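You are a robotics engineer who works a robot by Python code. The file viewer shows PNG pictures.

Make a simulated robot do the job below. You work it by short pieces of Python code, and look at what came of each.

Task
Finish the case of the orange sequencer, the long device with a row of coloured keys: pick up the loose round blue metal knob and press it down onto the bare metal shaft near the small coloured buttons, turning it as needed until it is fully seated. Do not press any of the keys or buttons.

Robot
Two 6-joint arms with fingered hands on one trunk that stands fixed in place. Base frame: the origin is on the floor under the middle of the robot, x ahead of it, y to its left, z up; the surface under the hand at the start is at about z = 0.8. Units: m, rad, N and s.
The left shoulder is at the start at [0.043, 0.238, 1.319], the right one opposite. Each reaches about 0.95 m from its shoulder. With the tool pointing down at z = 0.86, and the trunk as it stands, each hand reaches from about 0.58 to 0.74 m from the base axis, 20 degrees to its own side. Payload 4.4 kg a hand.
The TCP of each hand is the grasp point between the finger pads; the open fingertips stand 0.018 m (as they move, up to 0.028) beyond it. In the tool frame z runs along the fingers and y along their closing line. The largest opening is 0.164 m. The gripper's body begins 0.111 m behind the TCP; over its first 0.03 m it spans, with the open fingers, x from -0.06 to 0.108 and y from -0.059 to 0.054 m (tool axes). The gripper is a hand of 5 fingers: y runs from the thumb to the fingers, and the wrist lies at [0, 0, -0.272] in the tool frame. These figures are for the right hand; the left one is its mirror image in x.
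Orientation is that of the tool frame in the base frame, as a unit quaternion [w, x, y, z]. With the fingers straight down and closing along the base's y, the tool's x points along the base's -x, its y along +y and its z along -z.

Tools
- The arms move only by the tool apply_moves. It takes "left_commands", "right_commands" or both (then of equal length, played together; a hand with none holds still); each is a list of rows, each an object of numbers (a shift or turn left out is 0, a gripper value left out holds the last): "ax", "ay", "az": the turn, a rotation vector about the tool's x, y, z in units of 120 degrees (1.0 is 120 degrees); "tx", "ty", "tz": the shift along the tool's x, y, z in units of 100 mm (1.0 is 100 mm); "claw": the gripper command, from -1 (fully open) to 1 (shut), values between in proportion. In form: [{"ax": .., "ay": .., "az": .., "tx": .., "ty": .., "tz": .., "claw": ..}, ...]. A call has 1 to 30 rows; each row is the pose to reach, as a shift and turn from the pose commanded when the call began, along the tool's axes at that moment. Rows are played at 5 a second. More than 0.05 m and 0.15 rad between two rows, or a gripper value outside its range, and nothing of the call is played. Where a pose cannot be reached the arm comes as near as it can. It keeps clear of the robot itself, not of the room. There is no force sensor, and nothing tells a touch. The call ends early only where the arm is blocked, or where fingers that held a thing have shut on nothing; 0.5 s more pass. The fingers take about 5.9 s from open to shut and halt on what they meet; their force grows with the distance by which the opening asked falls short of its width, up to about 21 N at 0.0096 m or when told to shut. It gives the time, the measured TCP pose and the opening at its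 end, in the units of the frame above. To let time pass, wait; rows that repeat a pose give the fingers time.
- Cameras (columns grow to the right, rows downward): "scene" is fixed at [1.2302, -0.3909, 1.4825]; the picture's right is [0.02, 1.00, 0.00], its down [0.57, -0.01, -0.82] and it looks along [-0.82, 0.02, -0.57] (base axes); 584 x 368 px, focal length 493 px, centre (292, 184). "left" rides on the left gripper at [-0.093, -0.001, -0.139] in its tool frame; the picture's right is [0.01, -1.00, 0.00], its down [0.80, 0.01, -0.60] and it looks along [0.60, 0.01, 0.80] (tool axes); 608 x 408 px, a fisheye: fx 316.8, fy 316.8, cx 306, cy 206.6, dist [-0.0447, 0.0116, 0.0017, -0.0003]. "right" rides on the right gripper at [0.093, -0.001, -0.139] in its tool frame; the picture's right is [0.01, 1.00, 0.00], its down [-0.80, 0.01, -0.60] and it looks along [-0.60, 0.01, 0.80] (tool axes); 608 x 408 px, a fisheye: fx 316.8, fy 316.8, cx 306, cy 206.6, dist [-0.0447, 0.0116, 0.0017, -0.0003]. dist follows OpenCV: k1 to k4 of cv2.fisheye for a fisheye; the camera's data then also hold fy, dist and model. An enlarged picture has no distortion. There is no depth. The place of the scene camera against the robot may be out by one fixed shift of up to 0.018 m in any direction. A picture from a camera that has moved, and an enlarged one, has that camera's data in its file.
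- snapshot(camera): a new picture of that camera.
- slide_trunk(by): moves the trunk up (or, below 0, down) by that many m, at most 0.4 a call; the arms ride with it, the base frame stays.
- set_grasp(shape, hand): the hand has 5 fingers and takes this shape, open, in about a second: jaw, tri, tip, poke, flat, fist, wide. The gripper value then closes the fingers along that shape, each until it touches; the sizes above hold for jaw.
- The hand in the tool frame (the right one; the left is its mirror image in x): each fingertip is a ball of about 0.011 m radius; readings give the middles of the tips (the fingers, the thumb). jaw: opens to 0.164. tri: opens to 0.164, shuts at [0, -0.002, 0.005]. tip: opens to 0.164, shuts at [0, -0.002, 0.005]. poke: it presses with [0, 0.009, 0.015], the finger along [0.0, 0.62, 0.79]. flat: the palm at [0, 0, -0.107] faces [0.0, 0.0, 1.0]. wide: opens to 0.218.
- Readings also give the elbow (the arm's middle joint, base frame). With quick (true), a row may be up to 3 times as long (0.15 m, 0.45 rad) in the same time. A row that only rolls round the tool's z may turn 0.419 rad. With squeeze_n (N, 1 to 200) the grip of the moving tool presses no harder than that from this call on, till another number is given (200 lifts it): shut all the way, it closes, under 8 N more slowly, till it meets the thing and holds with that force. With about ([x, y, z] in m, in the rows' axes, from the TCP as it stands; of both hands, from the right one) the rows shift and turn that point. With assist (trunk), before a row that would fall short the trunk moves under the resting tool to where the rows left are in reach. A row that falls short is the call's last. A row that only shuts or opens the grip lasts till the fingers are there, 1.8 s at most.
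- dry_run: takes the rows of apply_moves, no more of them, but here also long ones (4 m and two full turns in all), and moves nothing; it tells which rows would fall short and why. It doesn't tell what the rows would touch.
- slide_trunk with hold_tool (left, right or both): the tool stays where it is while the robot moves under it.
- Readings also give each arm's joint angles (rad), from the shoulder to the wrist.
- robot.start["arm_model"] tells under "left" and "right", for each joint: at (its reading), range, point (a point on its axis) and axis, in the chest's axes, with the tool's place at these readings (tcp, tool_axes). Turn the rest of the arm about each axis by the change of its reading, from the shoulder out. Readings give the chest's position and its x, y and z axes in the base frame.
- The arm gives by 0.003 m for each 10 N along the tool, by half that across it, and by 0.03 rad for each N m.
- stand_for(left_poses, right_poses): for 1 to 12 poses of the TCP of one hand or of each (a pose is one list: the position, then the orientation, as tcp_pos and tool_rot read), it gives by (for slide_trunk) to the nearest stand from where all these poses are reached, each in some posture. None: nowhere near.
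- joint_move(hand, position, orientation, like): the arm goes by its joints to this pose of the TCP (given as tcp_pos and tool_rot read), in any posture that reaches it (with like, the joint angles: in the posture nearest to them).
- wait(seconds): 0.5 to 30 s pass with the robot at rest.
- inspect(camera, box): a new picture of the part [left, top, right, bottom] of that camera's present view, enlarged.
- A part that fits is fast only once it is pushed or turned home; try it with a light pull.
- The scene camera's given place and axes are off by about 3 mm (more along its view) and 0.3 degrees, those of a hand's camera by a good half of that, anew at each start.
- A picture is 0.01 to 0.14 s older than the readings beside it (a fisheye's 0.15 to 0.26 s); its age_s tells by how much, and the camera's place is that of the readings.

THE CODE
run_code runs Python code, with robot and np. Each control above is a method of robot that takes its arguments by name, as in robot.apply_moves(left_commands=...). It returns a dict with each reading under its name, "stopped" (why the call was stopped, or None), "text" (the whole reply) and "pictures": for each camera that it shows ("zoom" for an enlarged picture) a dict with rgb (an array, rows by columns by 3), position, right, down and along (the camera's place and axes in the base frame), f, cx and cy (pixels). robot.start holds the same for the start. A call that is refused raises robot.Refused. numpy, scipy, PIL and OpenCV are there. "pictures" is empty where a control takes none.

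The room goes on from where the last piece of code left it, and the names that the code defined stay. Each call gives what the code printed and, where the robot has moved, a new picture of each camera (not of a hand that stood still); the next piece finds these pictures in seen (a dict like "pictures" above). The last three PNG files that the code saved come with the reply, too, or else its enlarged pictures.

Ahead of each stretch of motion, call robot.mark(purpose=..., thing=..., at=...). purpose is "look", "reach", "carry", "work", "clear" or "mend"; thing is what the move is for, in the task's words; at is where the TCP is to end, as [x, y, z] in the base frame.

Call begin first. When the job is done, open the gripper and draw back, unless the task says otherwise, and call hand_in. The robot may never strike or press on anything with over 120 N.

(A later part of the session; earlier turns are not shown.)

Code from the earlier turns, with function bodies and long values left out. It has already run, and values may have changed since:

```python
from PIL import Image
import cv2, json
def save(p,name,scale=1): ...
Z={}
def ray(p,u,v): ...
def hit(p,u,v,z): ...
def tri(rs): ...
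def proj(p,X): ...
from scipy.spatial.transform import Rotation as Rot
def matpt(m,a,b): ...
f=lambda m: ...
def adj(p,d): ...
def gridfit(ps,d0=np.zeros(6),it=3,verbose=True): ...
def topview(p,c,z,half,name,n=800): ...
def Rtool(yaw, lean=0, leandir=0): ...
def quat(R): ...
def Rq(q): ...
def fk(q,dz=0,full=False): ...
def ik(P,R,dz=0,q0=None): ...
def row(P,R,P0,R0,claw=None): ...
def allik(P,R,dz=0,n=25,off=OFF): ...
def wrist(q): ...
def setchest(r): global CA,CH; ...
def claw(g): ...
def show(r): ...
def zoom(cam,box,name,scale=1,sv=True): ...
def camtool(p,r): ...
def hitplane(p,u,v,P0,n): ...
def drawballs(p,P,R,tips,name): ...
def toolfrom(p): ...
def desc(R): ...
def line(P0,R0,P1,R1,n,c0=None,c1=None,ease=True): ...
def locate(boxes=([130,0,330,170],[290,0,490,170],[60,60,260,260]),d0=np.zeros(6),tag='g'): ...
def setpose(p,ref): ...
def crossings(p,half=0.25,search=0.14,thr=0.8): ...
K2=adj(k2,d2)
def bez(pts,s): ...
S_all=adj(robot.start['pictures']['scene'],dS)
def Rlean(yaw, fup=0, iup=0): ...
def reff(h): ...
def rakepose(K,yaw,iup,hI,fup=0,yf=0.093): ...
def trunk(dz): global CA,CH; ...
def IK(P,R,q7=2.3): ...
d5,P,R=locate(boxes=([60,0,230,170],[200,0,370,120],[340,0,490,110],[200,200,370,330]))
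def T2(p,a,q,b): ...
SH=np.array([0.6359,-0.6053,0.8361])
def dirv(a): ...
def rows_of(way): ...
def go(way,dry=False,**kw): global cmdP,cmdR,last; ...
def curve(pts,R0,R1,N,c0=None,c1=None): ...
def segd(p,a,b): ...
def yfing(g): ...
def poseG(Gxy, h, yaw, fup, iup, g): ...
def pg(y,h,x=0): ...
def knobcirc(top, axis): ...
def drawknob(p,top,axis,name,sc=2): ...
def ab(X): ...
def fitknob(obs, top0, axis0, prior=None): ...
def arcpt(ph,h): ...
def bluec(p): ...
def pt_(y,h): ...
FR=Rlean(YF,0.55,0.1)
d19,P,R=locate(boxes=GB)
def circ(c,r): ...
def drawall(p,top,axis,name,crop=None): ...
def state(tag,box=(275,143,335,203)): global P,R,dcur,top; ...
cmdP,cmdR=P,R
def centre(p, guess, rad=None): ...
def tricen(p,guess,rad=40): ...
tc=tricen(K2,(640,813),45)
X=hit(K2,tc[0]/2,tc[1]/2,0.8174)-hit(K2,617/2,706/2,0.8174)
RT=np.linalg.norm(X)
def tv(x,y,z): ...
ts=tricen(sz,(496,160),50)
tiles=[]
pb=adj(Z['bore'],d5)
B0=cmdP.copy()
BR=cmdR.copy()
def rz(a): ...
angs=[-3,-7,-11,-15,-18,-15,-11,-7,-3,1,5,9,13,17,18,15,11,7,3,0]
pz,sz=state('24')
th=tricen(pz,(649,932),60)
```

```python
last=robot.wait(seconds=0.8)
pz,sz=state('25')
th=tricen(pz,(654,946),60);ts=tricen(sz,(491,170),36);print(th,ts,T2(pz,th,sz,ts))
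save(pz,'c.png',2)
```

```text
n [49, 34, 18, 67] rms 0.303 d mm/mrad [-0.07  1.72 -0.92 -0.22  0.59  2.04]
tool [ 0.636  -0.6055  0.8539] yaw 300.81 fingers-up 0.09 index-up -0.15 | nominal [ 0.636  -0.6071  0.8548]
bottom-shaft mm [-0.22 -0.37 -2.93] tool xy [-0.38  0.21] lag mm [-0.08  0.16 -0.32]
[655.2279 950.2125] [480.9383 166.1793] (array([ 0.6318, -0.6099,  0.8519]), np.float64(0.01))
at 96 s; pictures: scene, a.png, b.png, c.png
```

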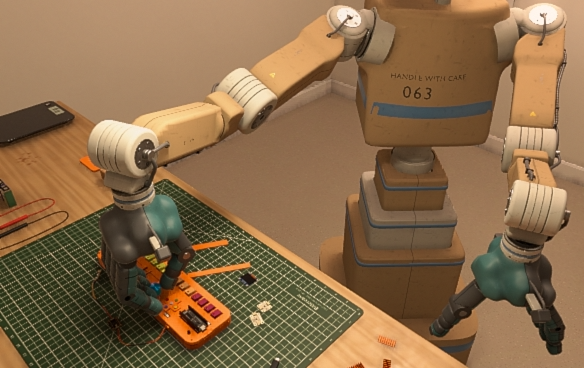

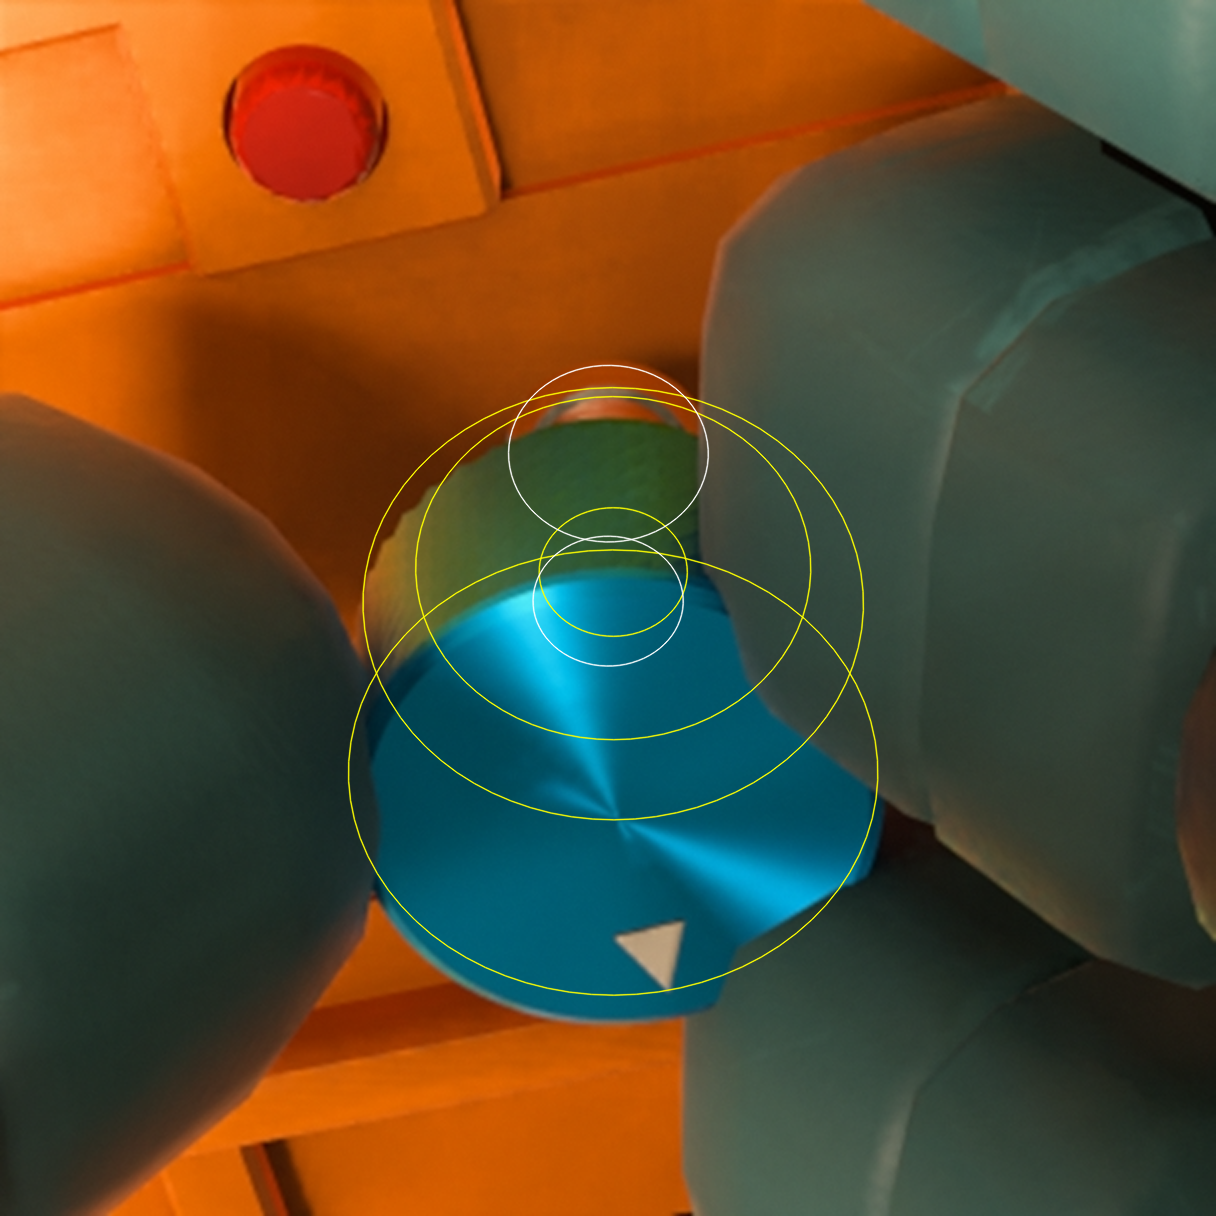

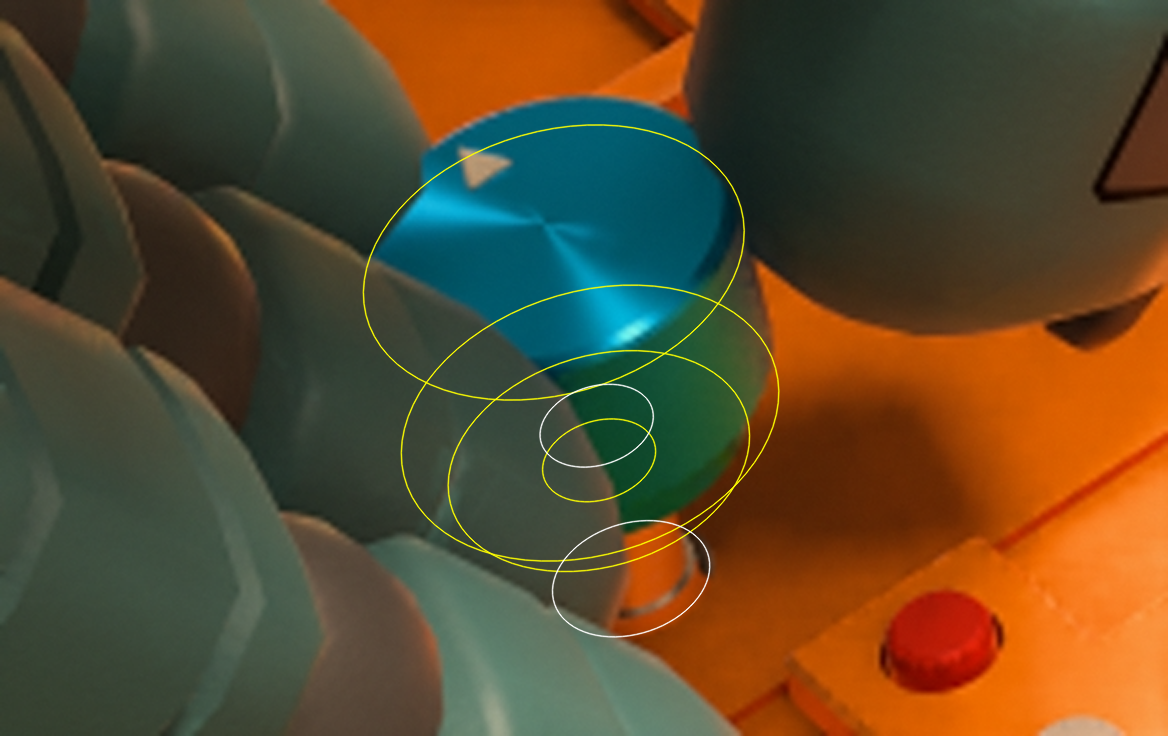

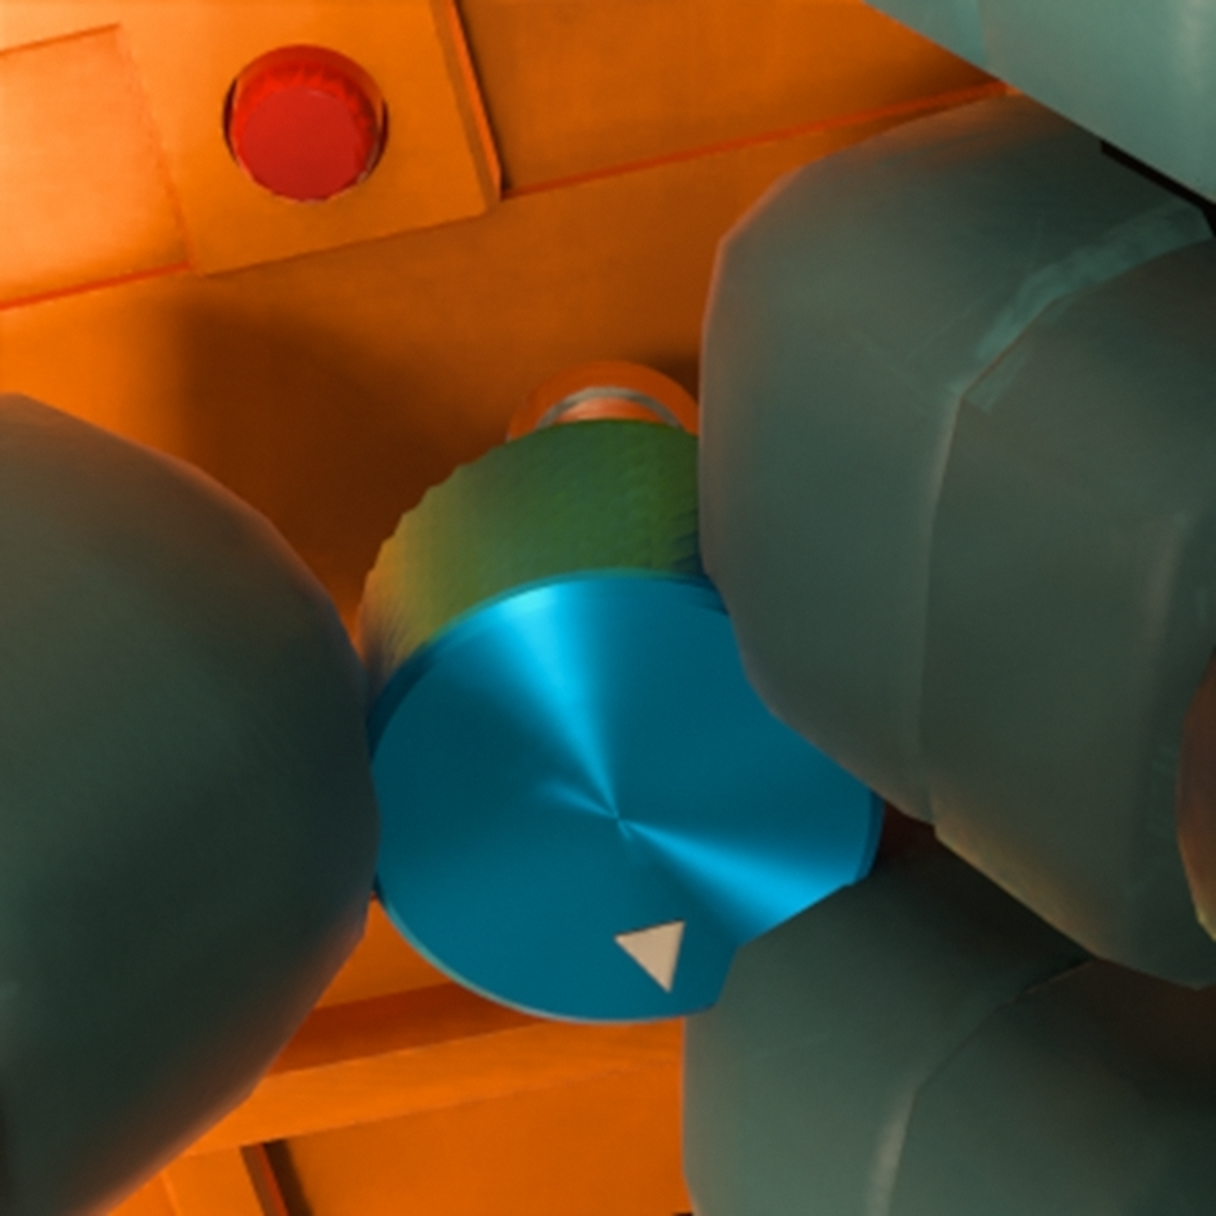

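```python
B0=cmdP.copy()
go([(B0+tv(0.15*min(1,z),0,-z),cmdR,None) for z in (0.4,0.9,1.4,1.9,2.3,2.5,2.5)])
pz,sz=state('26')
def tri2(gh,gs):
    th=tricen(pz,gh,70);th=tricen(pz,th,55);ts=tricen(sz,gs,36);ts=tricen(sz,ts,36);X,e=T2(pz,th,sz,ts);print('tri',th,ts,X,e);return th,ts
th,ts=tri2(th,ts+[0,10])
```

```text
t 97.9 stopped None 
 P [0.6365, -0.6069, 0.8546] cmd [ 0.6362 -0.6056  0.8517] 
 rot err deg [-0.08  0.25  0.08] gap 0.0108 
 tips [[0.0428, 0.0138, 0.0071], [0.0139, 0.0147, 0.007], [-0.0139, 0.0138, 0.0067], [-0.0437, 0.0136, 0.0065], [0.0008, -0.0232, 0.0027]] 
 q [1.187, 0.904, 0.0, 0.546, -2.611, 1.845, -2.539] chest [0.0308, -0.004, 1.0985]
["right joints allow a turn about the tool's z of: [5.585, -0.349]"]
n [47, 32, 18, 67] rms 0.307 d mm/mrad [ 0.96  0.32 -1.91 -0.44  3.08  0.77]
tool [ 0.6363 -0.6054  0.8512] yaw 300.84 fingers-up 0.04 index-up -0.16 | nominal [ 0.6357 -0.6056  0.8529]
bottom-shaft mm [ 0.06 -0.22 -5.6 ] tool xy [-0.06  0.22] lag mm [ 0.07  0.23 -0.5 ]
tri [655.1239 950.0292] [481.5738 174.3475] [ 0.6351 -0.6083  0.8545] 0.47
at 98 s; pictures: scene, a.png, b.png
```

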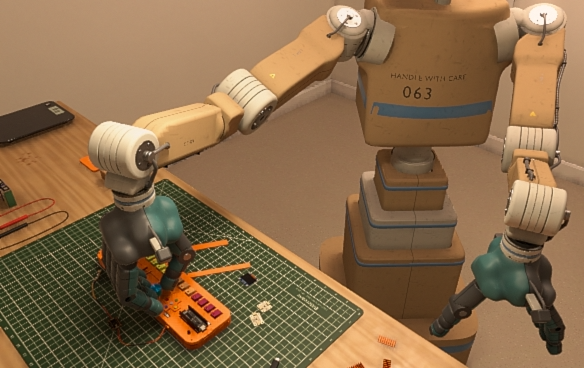

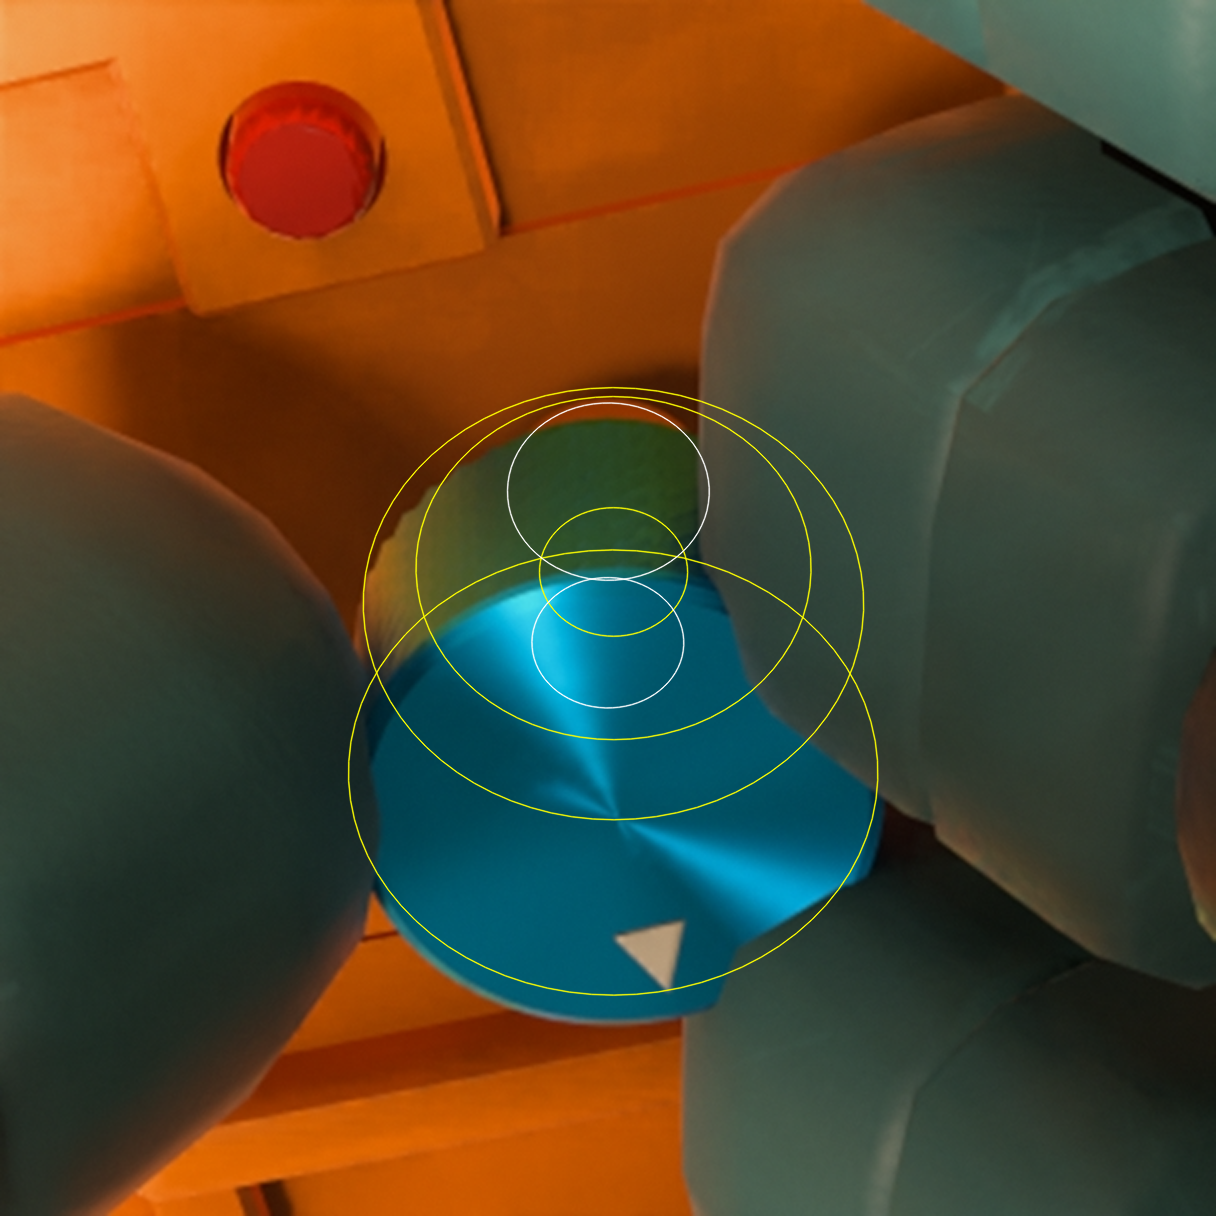

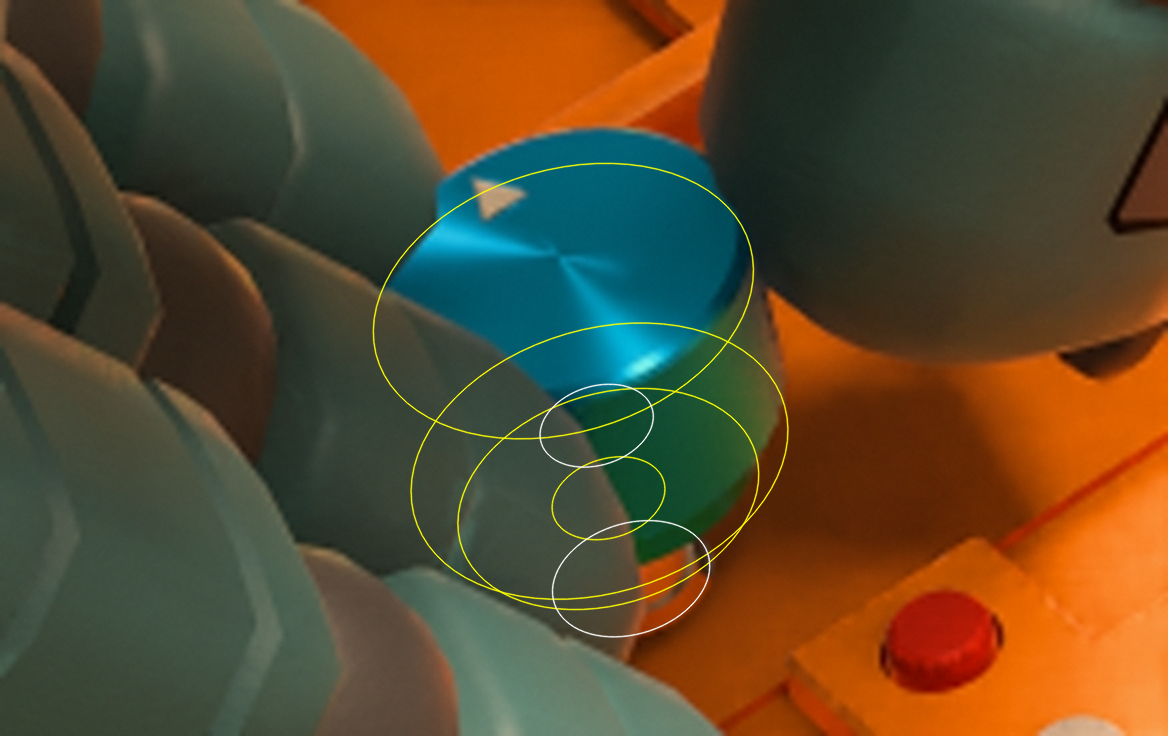

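```python
KH=R.T@(hitplane(pz,619/2,821/2,P-0.0002*R[:,0],R[:,0])-P);print(KH)
B0=cmdP.copy()
robot.mark(purpose='work',thing='blue knob',at=[B0[0],B0[1],0.845])
go([(B0+tv(0,-0.25*min(1,z/3),-z),cmdR,1.0) for z in (0.4,1.0,1.8,2.6,3.4,4.2,5.0,5.6,6.0,6.0)],squeeze_n=8)
pz,sz=state('27')
th,ts=tri2(th,(510,275))
```

```text
[-0.0002  0.0002  0.0024]
t 100.0 stopped None 
 P [0.6362, -0.6057, 0.8483] cmd [ 0.6361 -0.6054  0.8457] 
 rot err deg [-0.05  0.14  0.08] gap 0.0116 
 tips [[0.044, 0.0129, 0.0066], [0.0136, 0.0123, 0.0067], [-0.0149, 0.0132, 0.0073], [-0.0432, 0.0133, 0.0065], [0.0005, -0.0223, 0.002]] 
 q [1.173, 0.901, 0.0, 0.559, -2.604, 1.841, -2.532] chest [0.0307, -0.004, 1.0985]
["right joints allow a turn about the tool's z of: [5.585, -0.349]"]
n [42, 30, 17, 69] rms 0.477 d mm/mrad [-0.35  1.45 -1.04 -0.58  0.78  3.39]
tool [ 0.6358 -0.6046  0.8464] yaw 300.85 fingers-up 0.21 index-up -0.15 | nominal [ 0.6361 -0.6057  0.8474]
bottom-shaft mm [-0.22  0.43 -8.12] tool xy [ 0.03 -0.48] lag mm [-0.28  0.8   0.66]
tri [675.3423 960.2123] [506.1916 257.6999] [ 0.6321 -0.6096  0.8452] 0.02
at 100 s; pictures: scene, right, a.png, b.png
```

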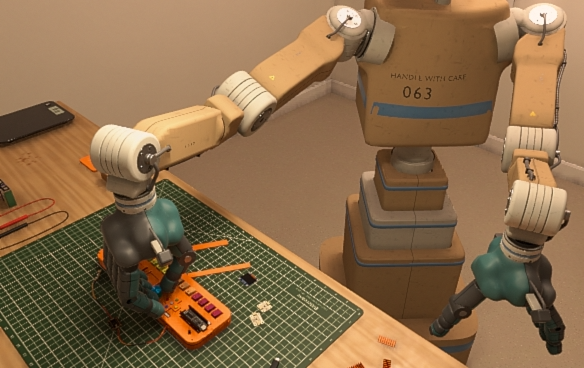

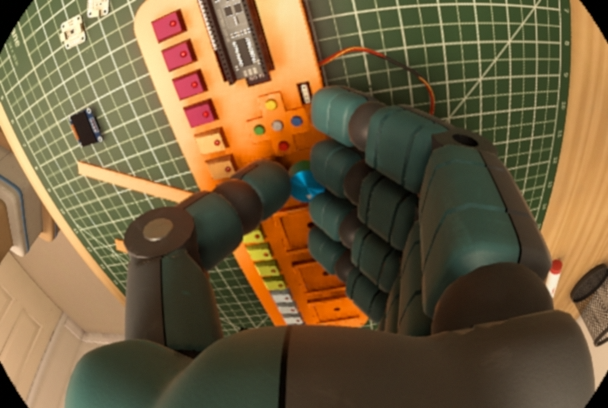

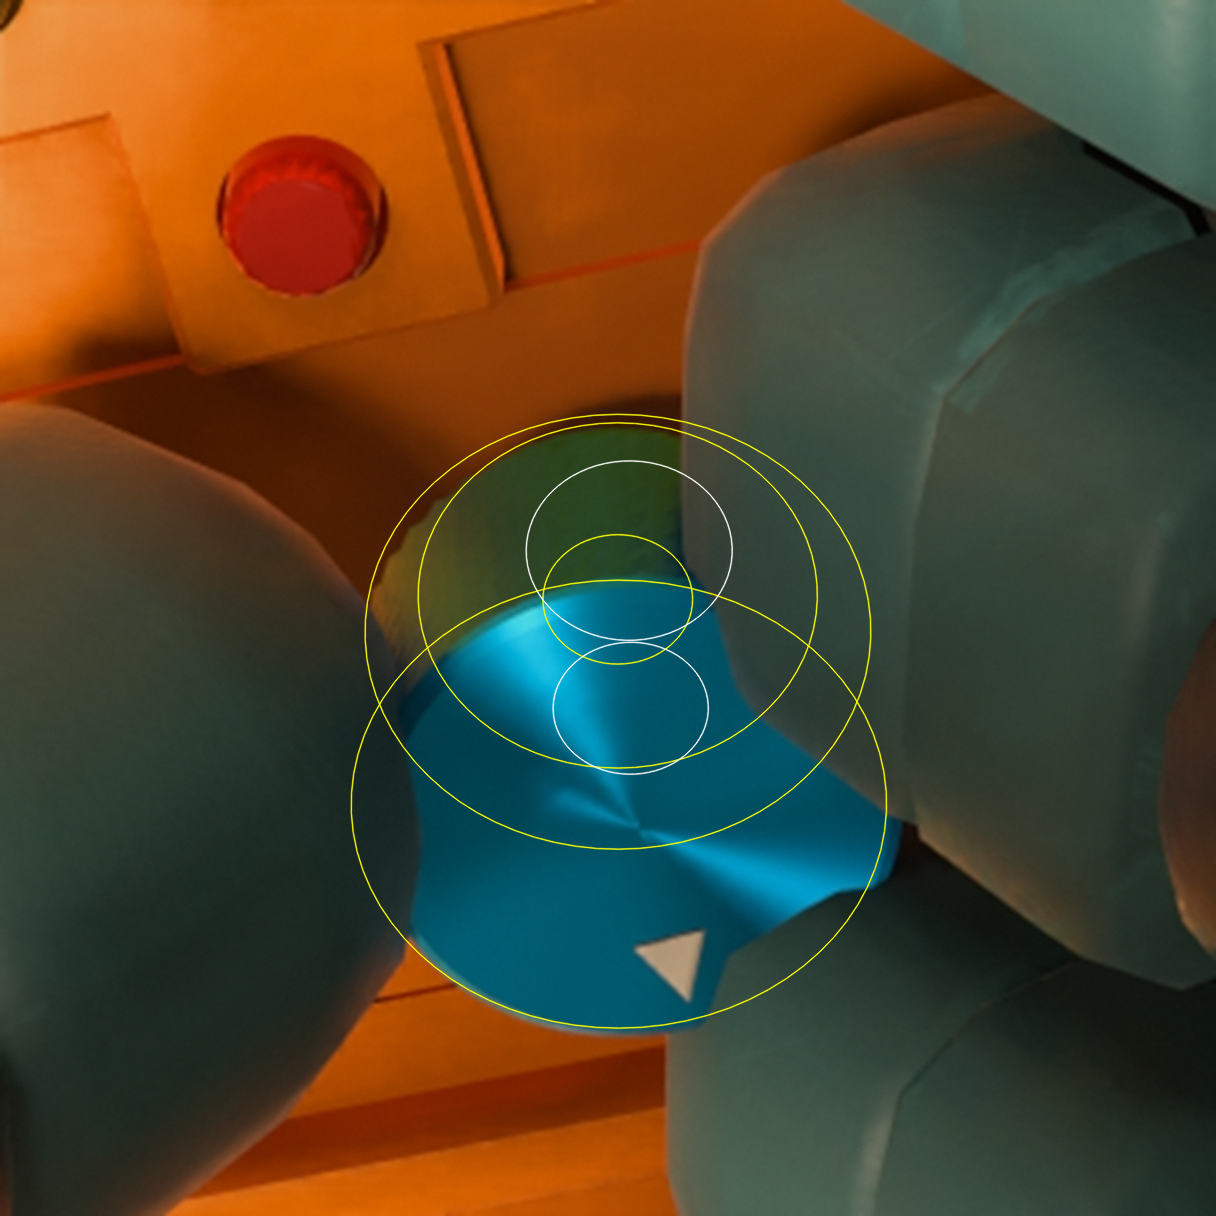

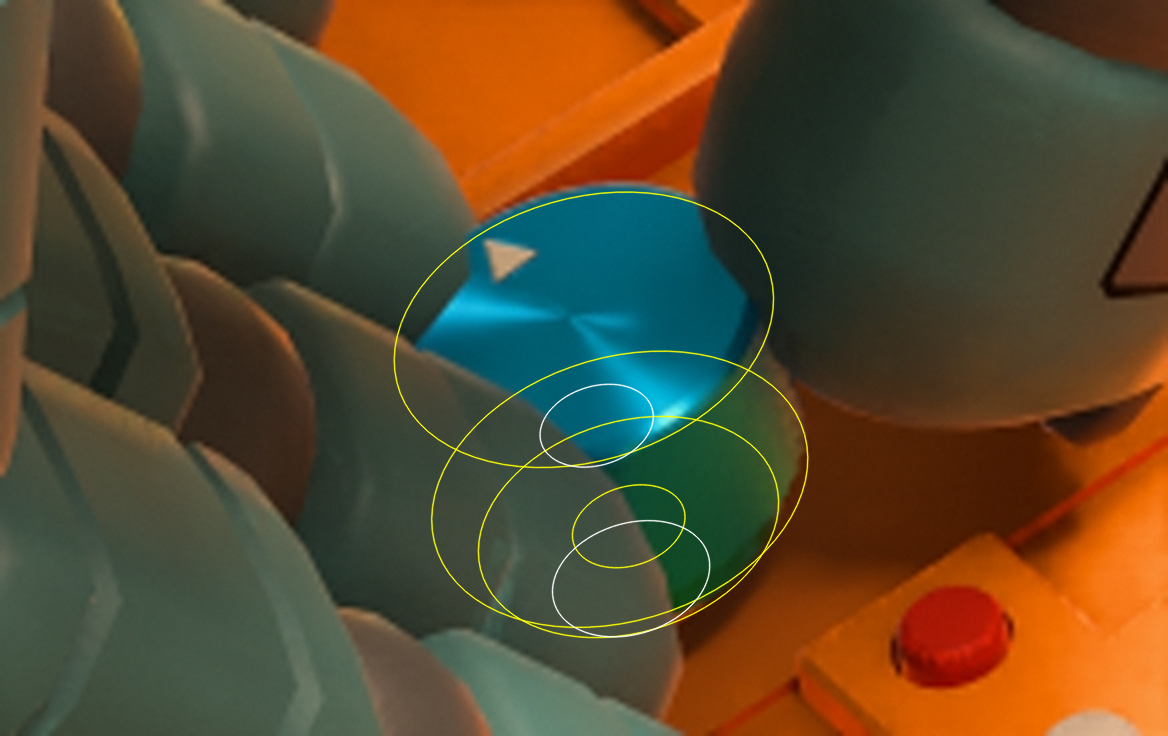

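```python
B0=cmdP.copy()
go([(B0+tv(0,0.3*z,-z),cmdR,1.0) for z in (0.2,0.6,1.1,1.6,2.1,2.6,3.0,3.0)],squeeze_n=14)
pz,sz=state('28')
th,ts=tri2(th,(510,275))
```

```text
t 101.7 stopped None 
 P [0.6363, -0.6074, 0.8459] cmd [ 0.6365 -0.6062  0.8427] 
 rot err deg [-0.05  0.14  0.08] gap 0.0117 
 tips [[0.0425, 0.0115, 0.0063], [0.0131, 0.0122, 0.0057], [-0.014, 0.0126, 0.0064], [-0.043, 0.0118, 0.0065], [0.0007, -0.0213, 0.0017]] 
 q [1.178, 0.899, 0.0, 0.536, -2.609, 1.827, -2.541] chest [0.0306, -0.0035, 1.0985]
["right joints allow a turn about the tool's z of: [5.585, -0.349]"]
n [40, 28, 15, 68] rms 0.319 d mm/mrad [ 1.32  1.52 -0.94 -0.23  1.3   3.71]
tool [ 0.6361 -0.6054  0.8437] yaw 300.86 fingers-up 0.13 index-up -0.11 | nominal [ 0.6348 -0.6065  0.8446]
bottom-shaft mm [  0.15  -0.31 -10.78] tool xy [-0.03  0.34] lag mm [-0.37  0.84  1.  ]
tri [667.6997 967.8509] [499.477  294.0526] [ 0.6316 -0.6105  0.8419] 0.02
at 102 s; pictures: scene, a.png, b.png
```

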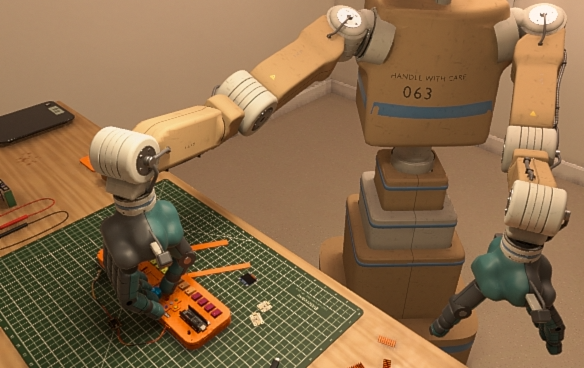

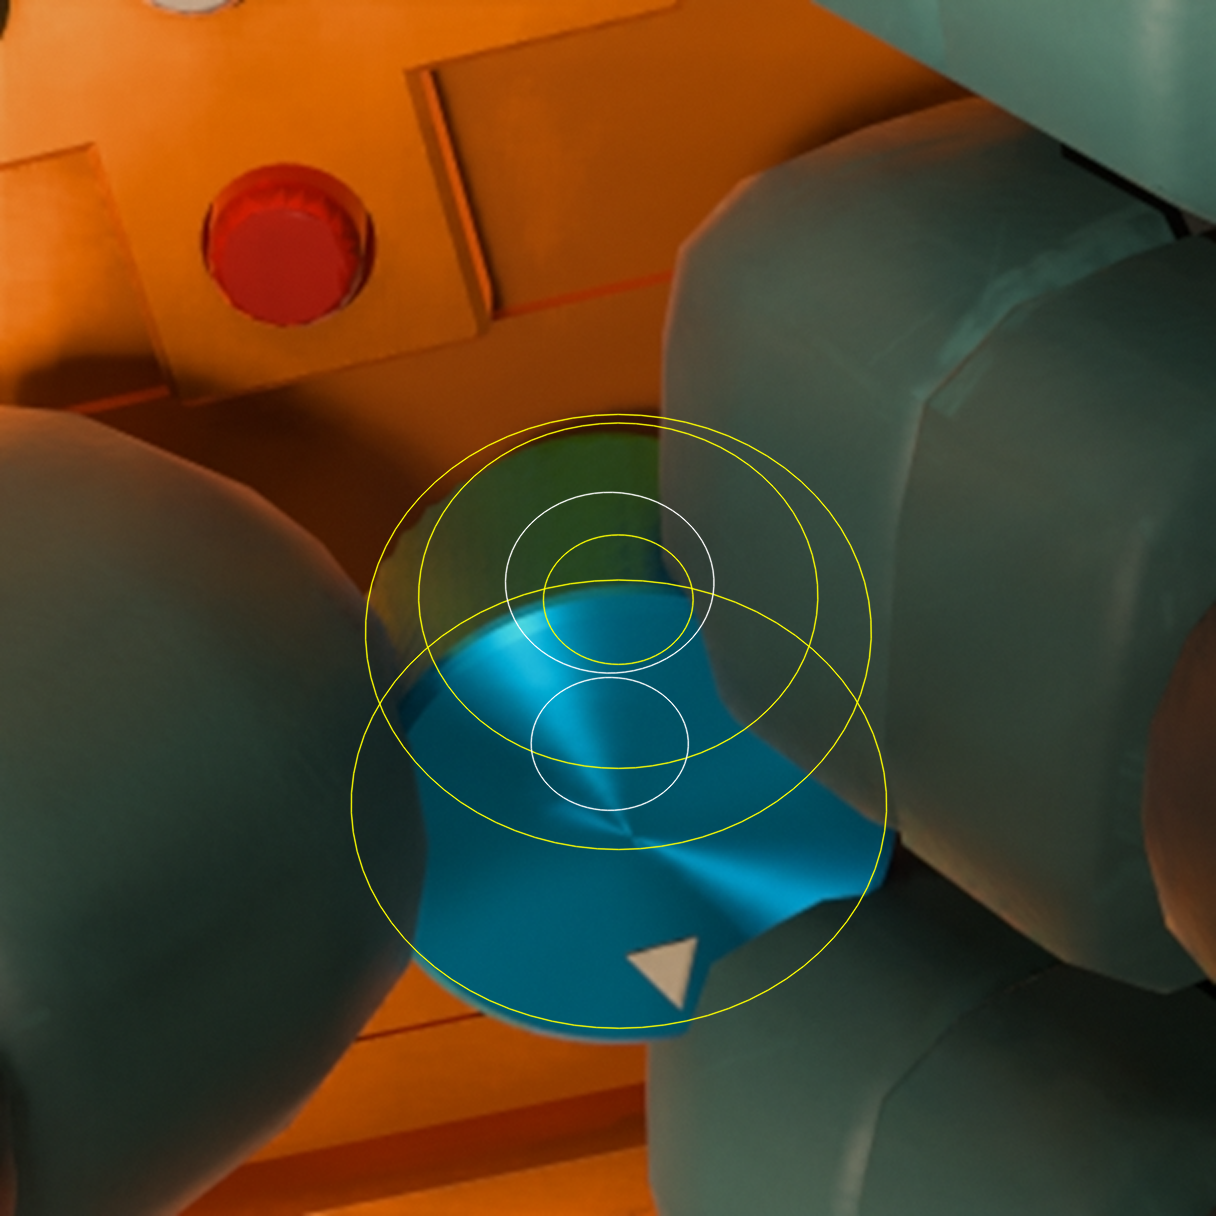

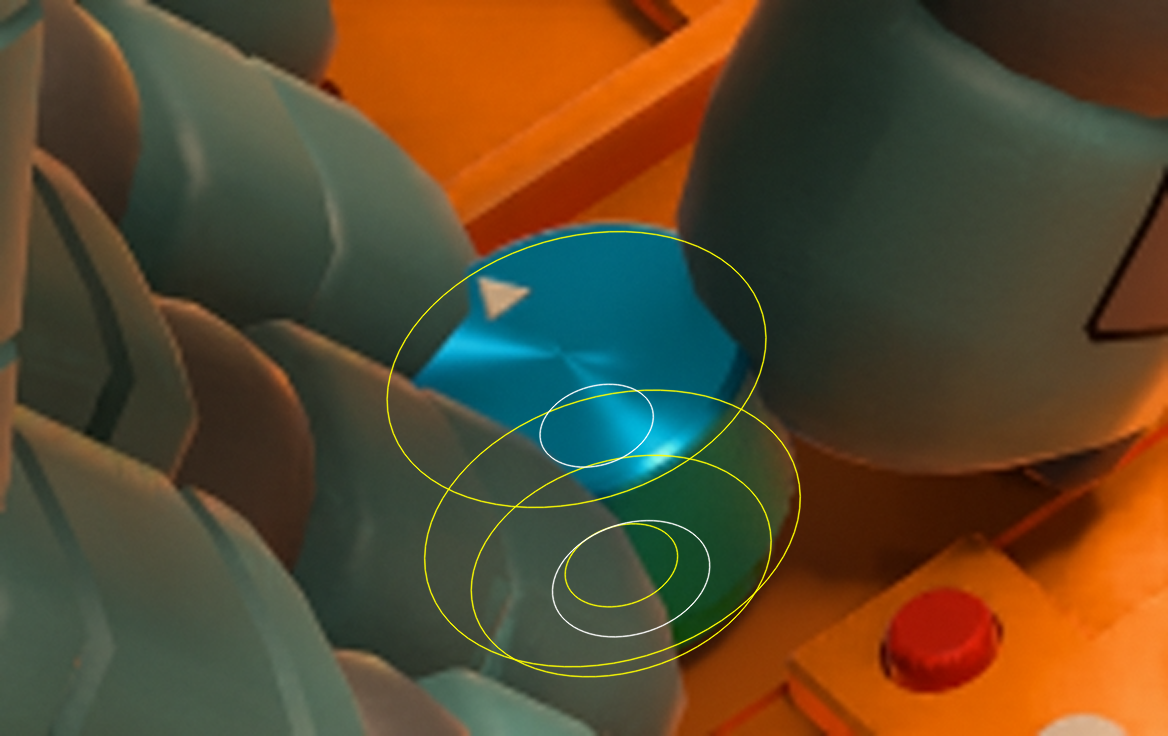

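```python
B0=cmdP.copy()
robot.mark(purpose='work',thing='blue knob',at=[SH[0],SH[1],0.845])
way=[(B0+tv(0,-0.6,1.2),cmdR,1.0),(B0+tv(0,-1.5,1.3),cmdR,claw(0.013)),(B0+tv(0,-3.0,1.4),cmdR,claw(0.018)),(B0+tv(0,-3.3,1.8),cmdR,claw(0.018)),(B0+tv(0,-3.3,2.8),cmdR,claw(0.018)),(B0+tv(0,-3.3,4.2),cmdR,claw(0.018)),(B0+tv(0,-3.3,5.2),cmdR,claw(0.018))]
go(way)
pz,sz=state('29')
th,ts=tri2((740,905),(499,294))
```

```text
t 103.6 stopped None 
 P [0.6335, -0.6049, 0.8483] cmd [ 0.6348 -0.6034  0.8479] 
 rot err deg [-0.08  0.25  0.08] gap 0.015 
 tips [[0.0429, 0.0165, 0.0055], [0.0141, 0.0159, 0.0058], [-0.0141, 0.016, 0.0059], [-0.0429, 0.0157, 0.0055], [0.0007, -0.0213, 0.0017]] 
 q [1.155, 0.904, 0.0, 0.588, -2.592, 1.855, -2.52] chest [0.0309, -0.0041, 1.0984]
["right joints allow a turn about the tool's z of: [5.411, -0.349]"]
n [44, 30, 14, 71] rms 0.488 d mm/mrad [-0.3   1.69 -1.87 -0.03  1.01  3.06]
tool [ 0.6341 -0.6028  0.8463] yaw 300.85 fingers-up 0.09 index-up -0.15 | nominal [ 0.6344 -0.6043  0.8481]
bottom-shaft mm [-1.91  2.22 -8.24] tool xy [-0.5  -2.89] lag mm [-0.76  0.52 -1.67]
tri [710.7607 931.587 ] [526.234 269.768] [ 0.6311 -0.609   0.8432] 0.02
at 104 s; pictures: scene, right, a.png, b.png
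```

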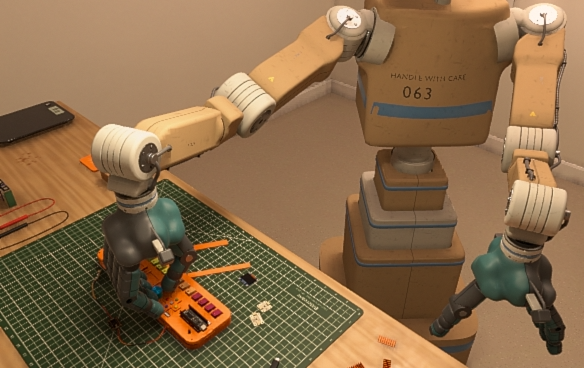

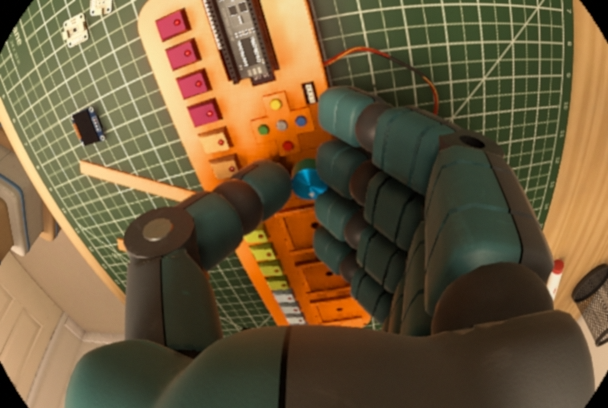

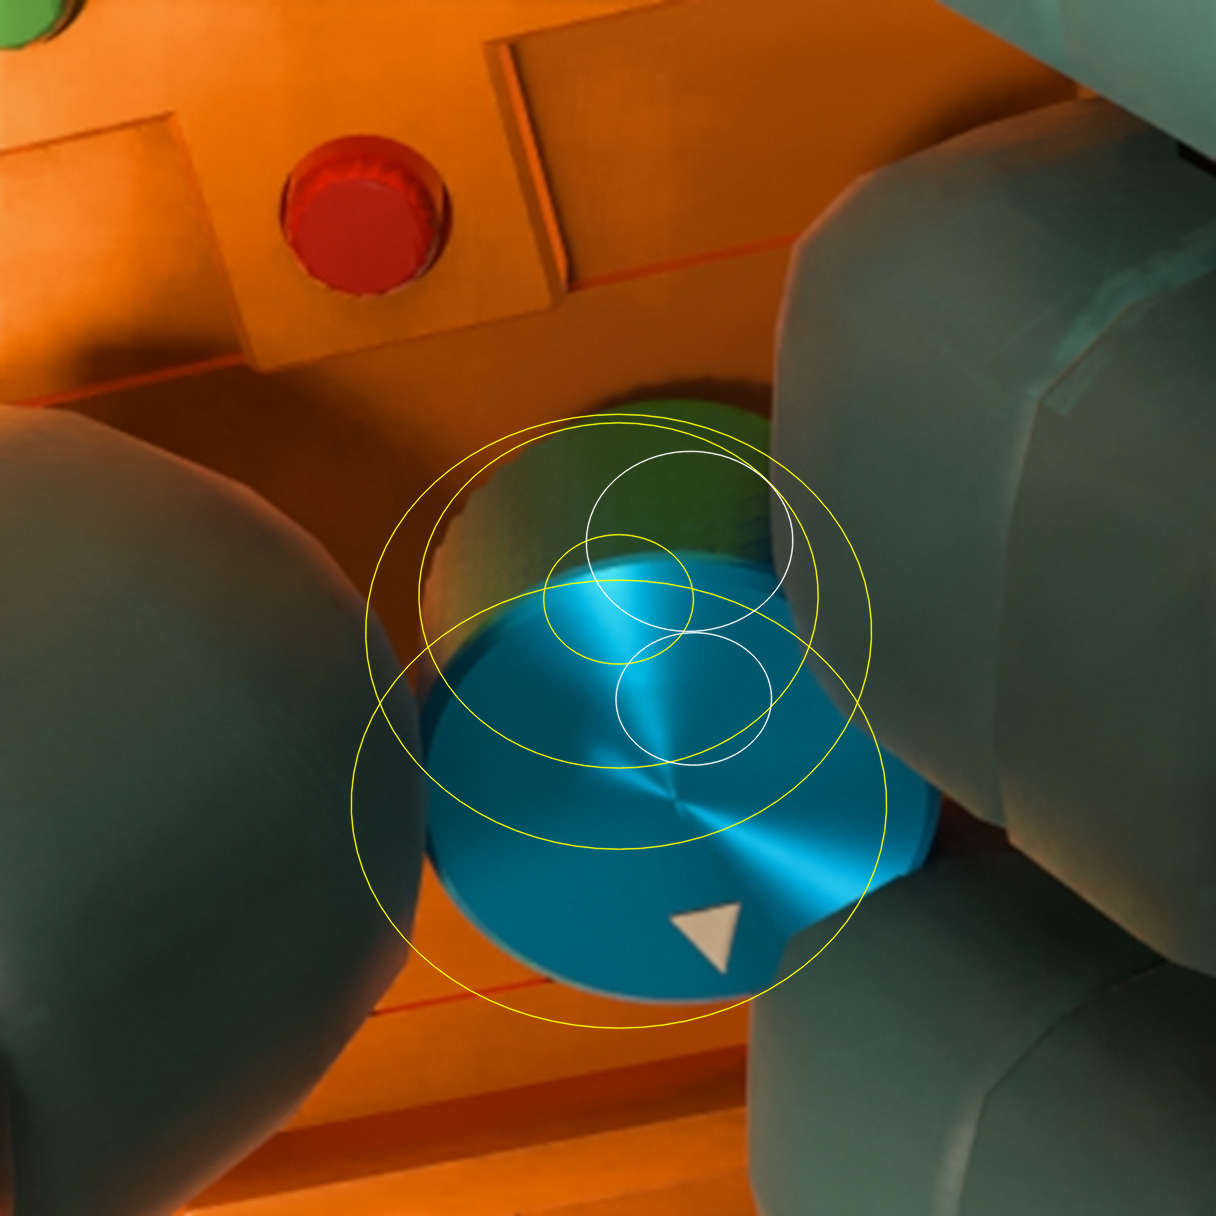

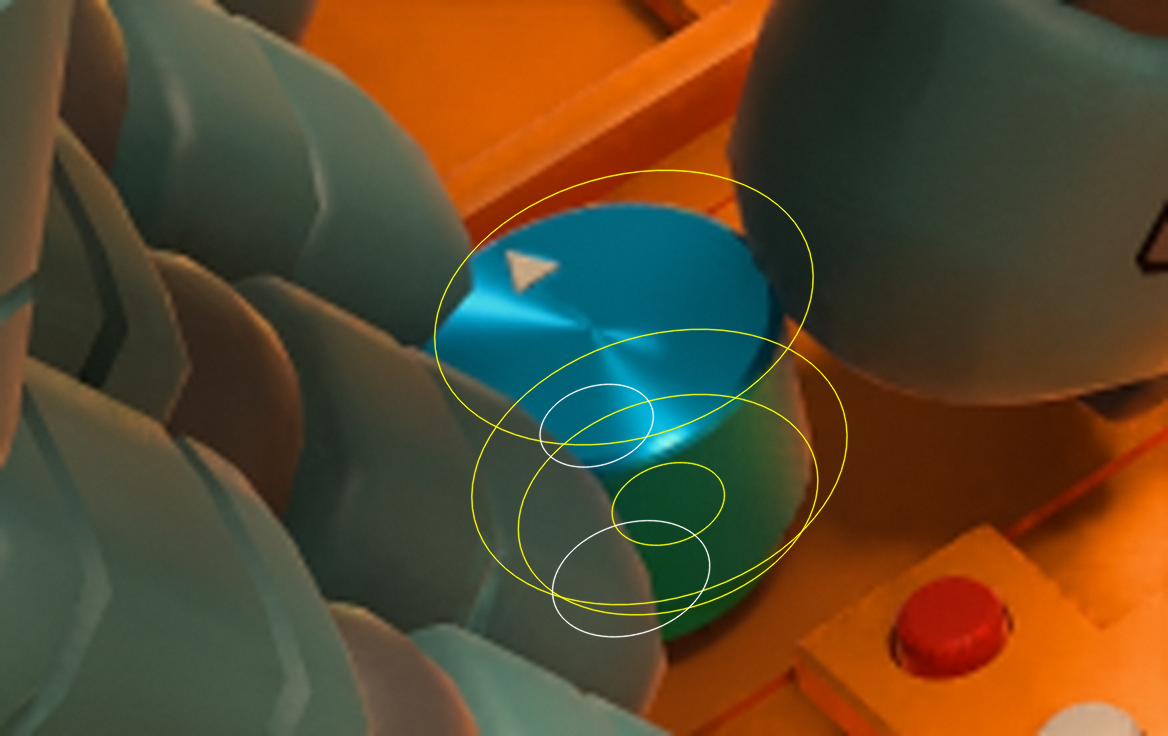

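```python
B0=cmdP.copy()
way=[(B0+tv(0.1,0.3,-1.2),cmdR,claw(0.018)),(B0+tv(0.2,0.5,-2.0),cmdR,claw(0.023)),(B0+tv(0.2,0.5,-2.0),cmdR,claw(0.023))]
go(way)
pz,sz=state('30')
save(pz,'a.png',2);save(sz,'b.png',2)
c=proj(S_all,SH);zoom('scene',[c[0]-22,c[1]-26,c[0]+42,c[1]+14],'s30w',2);
th,ts=tri2(th,(515,285))
```

```text
t 105.1 stopped None 
 P [0.635, -0.6044, 0.8488] cmd [ 0.6353 -0.6037  0.8459] 
 rot err deg [-0.08  0.25  0.08] gap 0.0251 
 tips [[0.0434, 0.023, 0.0055], [0.0141, 0.023, 0.0058], [-0.0145, 0.0229, 0.0054], [-0.0426, 0.0232, 0.0058], [-0.0003, -0.0253, 0.0022]] 
 q [1.162, 0.902, 0.0, 0.574, -2.597, 1.848, -2.525] chest [0.0307, -0.0039, 1.0985]
["right joints allow a turn about the tool's z of: [5.411, -0.349]"]
n [43, 30, 14, 70] rms 0.317 d mm/mrad [ 0.97  1.74 -0.65  0.93 -0.13  2.  ]
tool [ 0.6343 -0.6029  0.8459] yaw 300.83 fingers-up 0.09 index-up -0.15 | nominal [ 0.6332 -0.6046  0.8466]
bottom-shaft mm [-1.67  2.19 -8.62] tool xy [-0.31 -2.73] lag mm [-0.94  0.82 -0.04]
tri [718.7731 934.8691] [520.7848 278.734 ] [ 0.6314 -0.6093  0.8428] 0.02
at 105 s; pictures: scene, right, a.png, b.png, s30w.png
```

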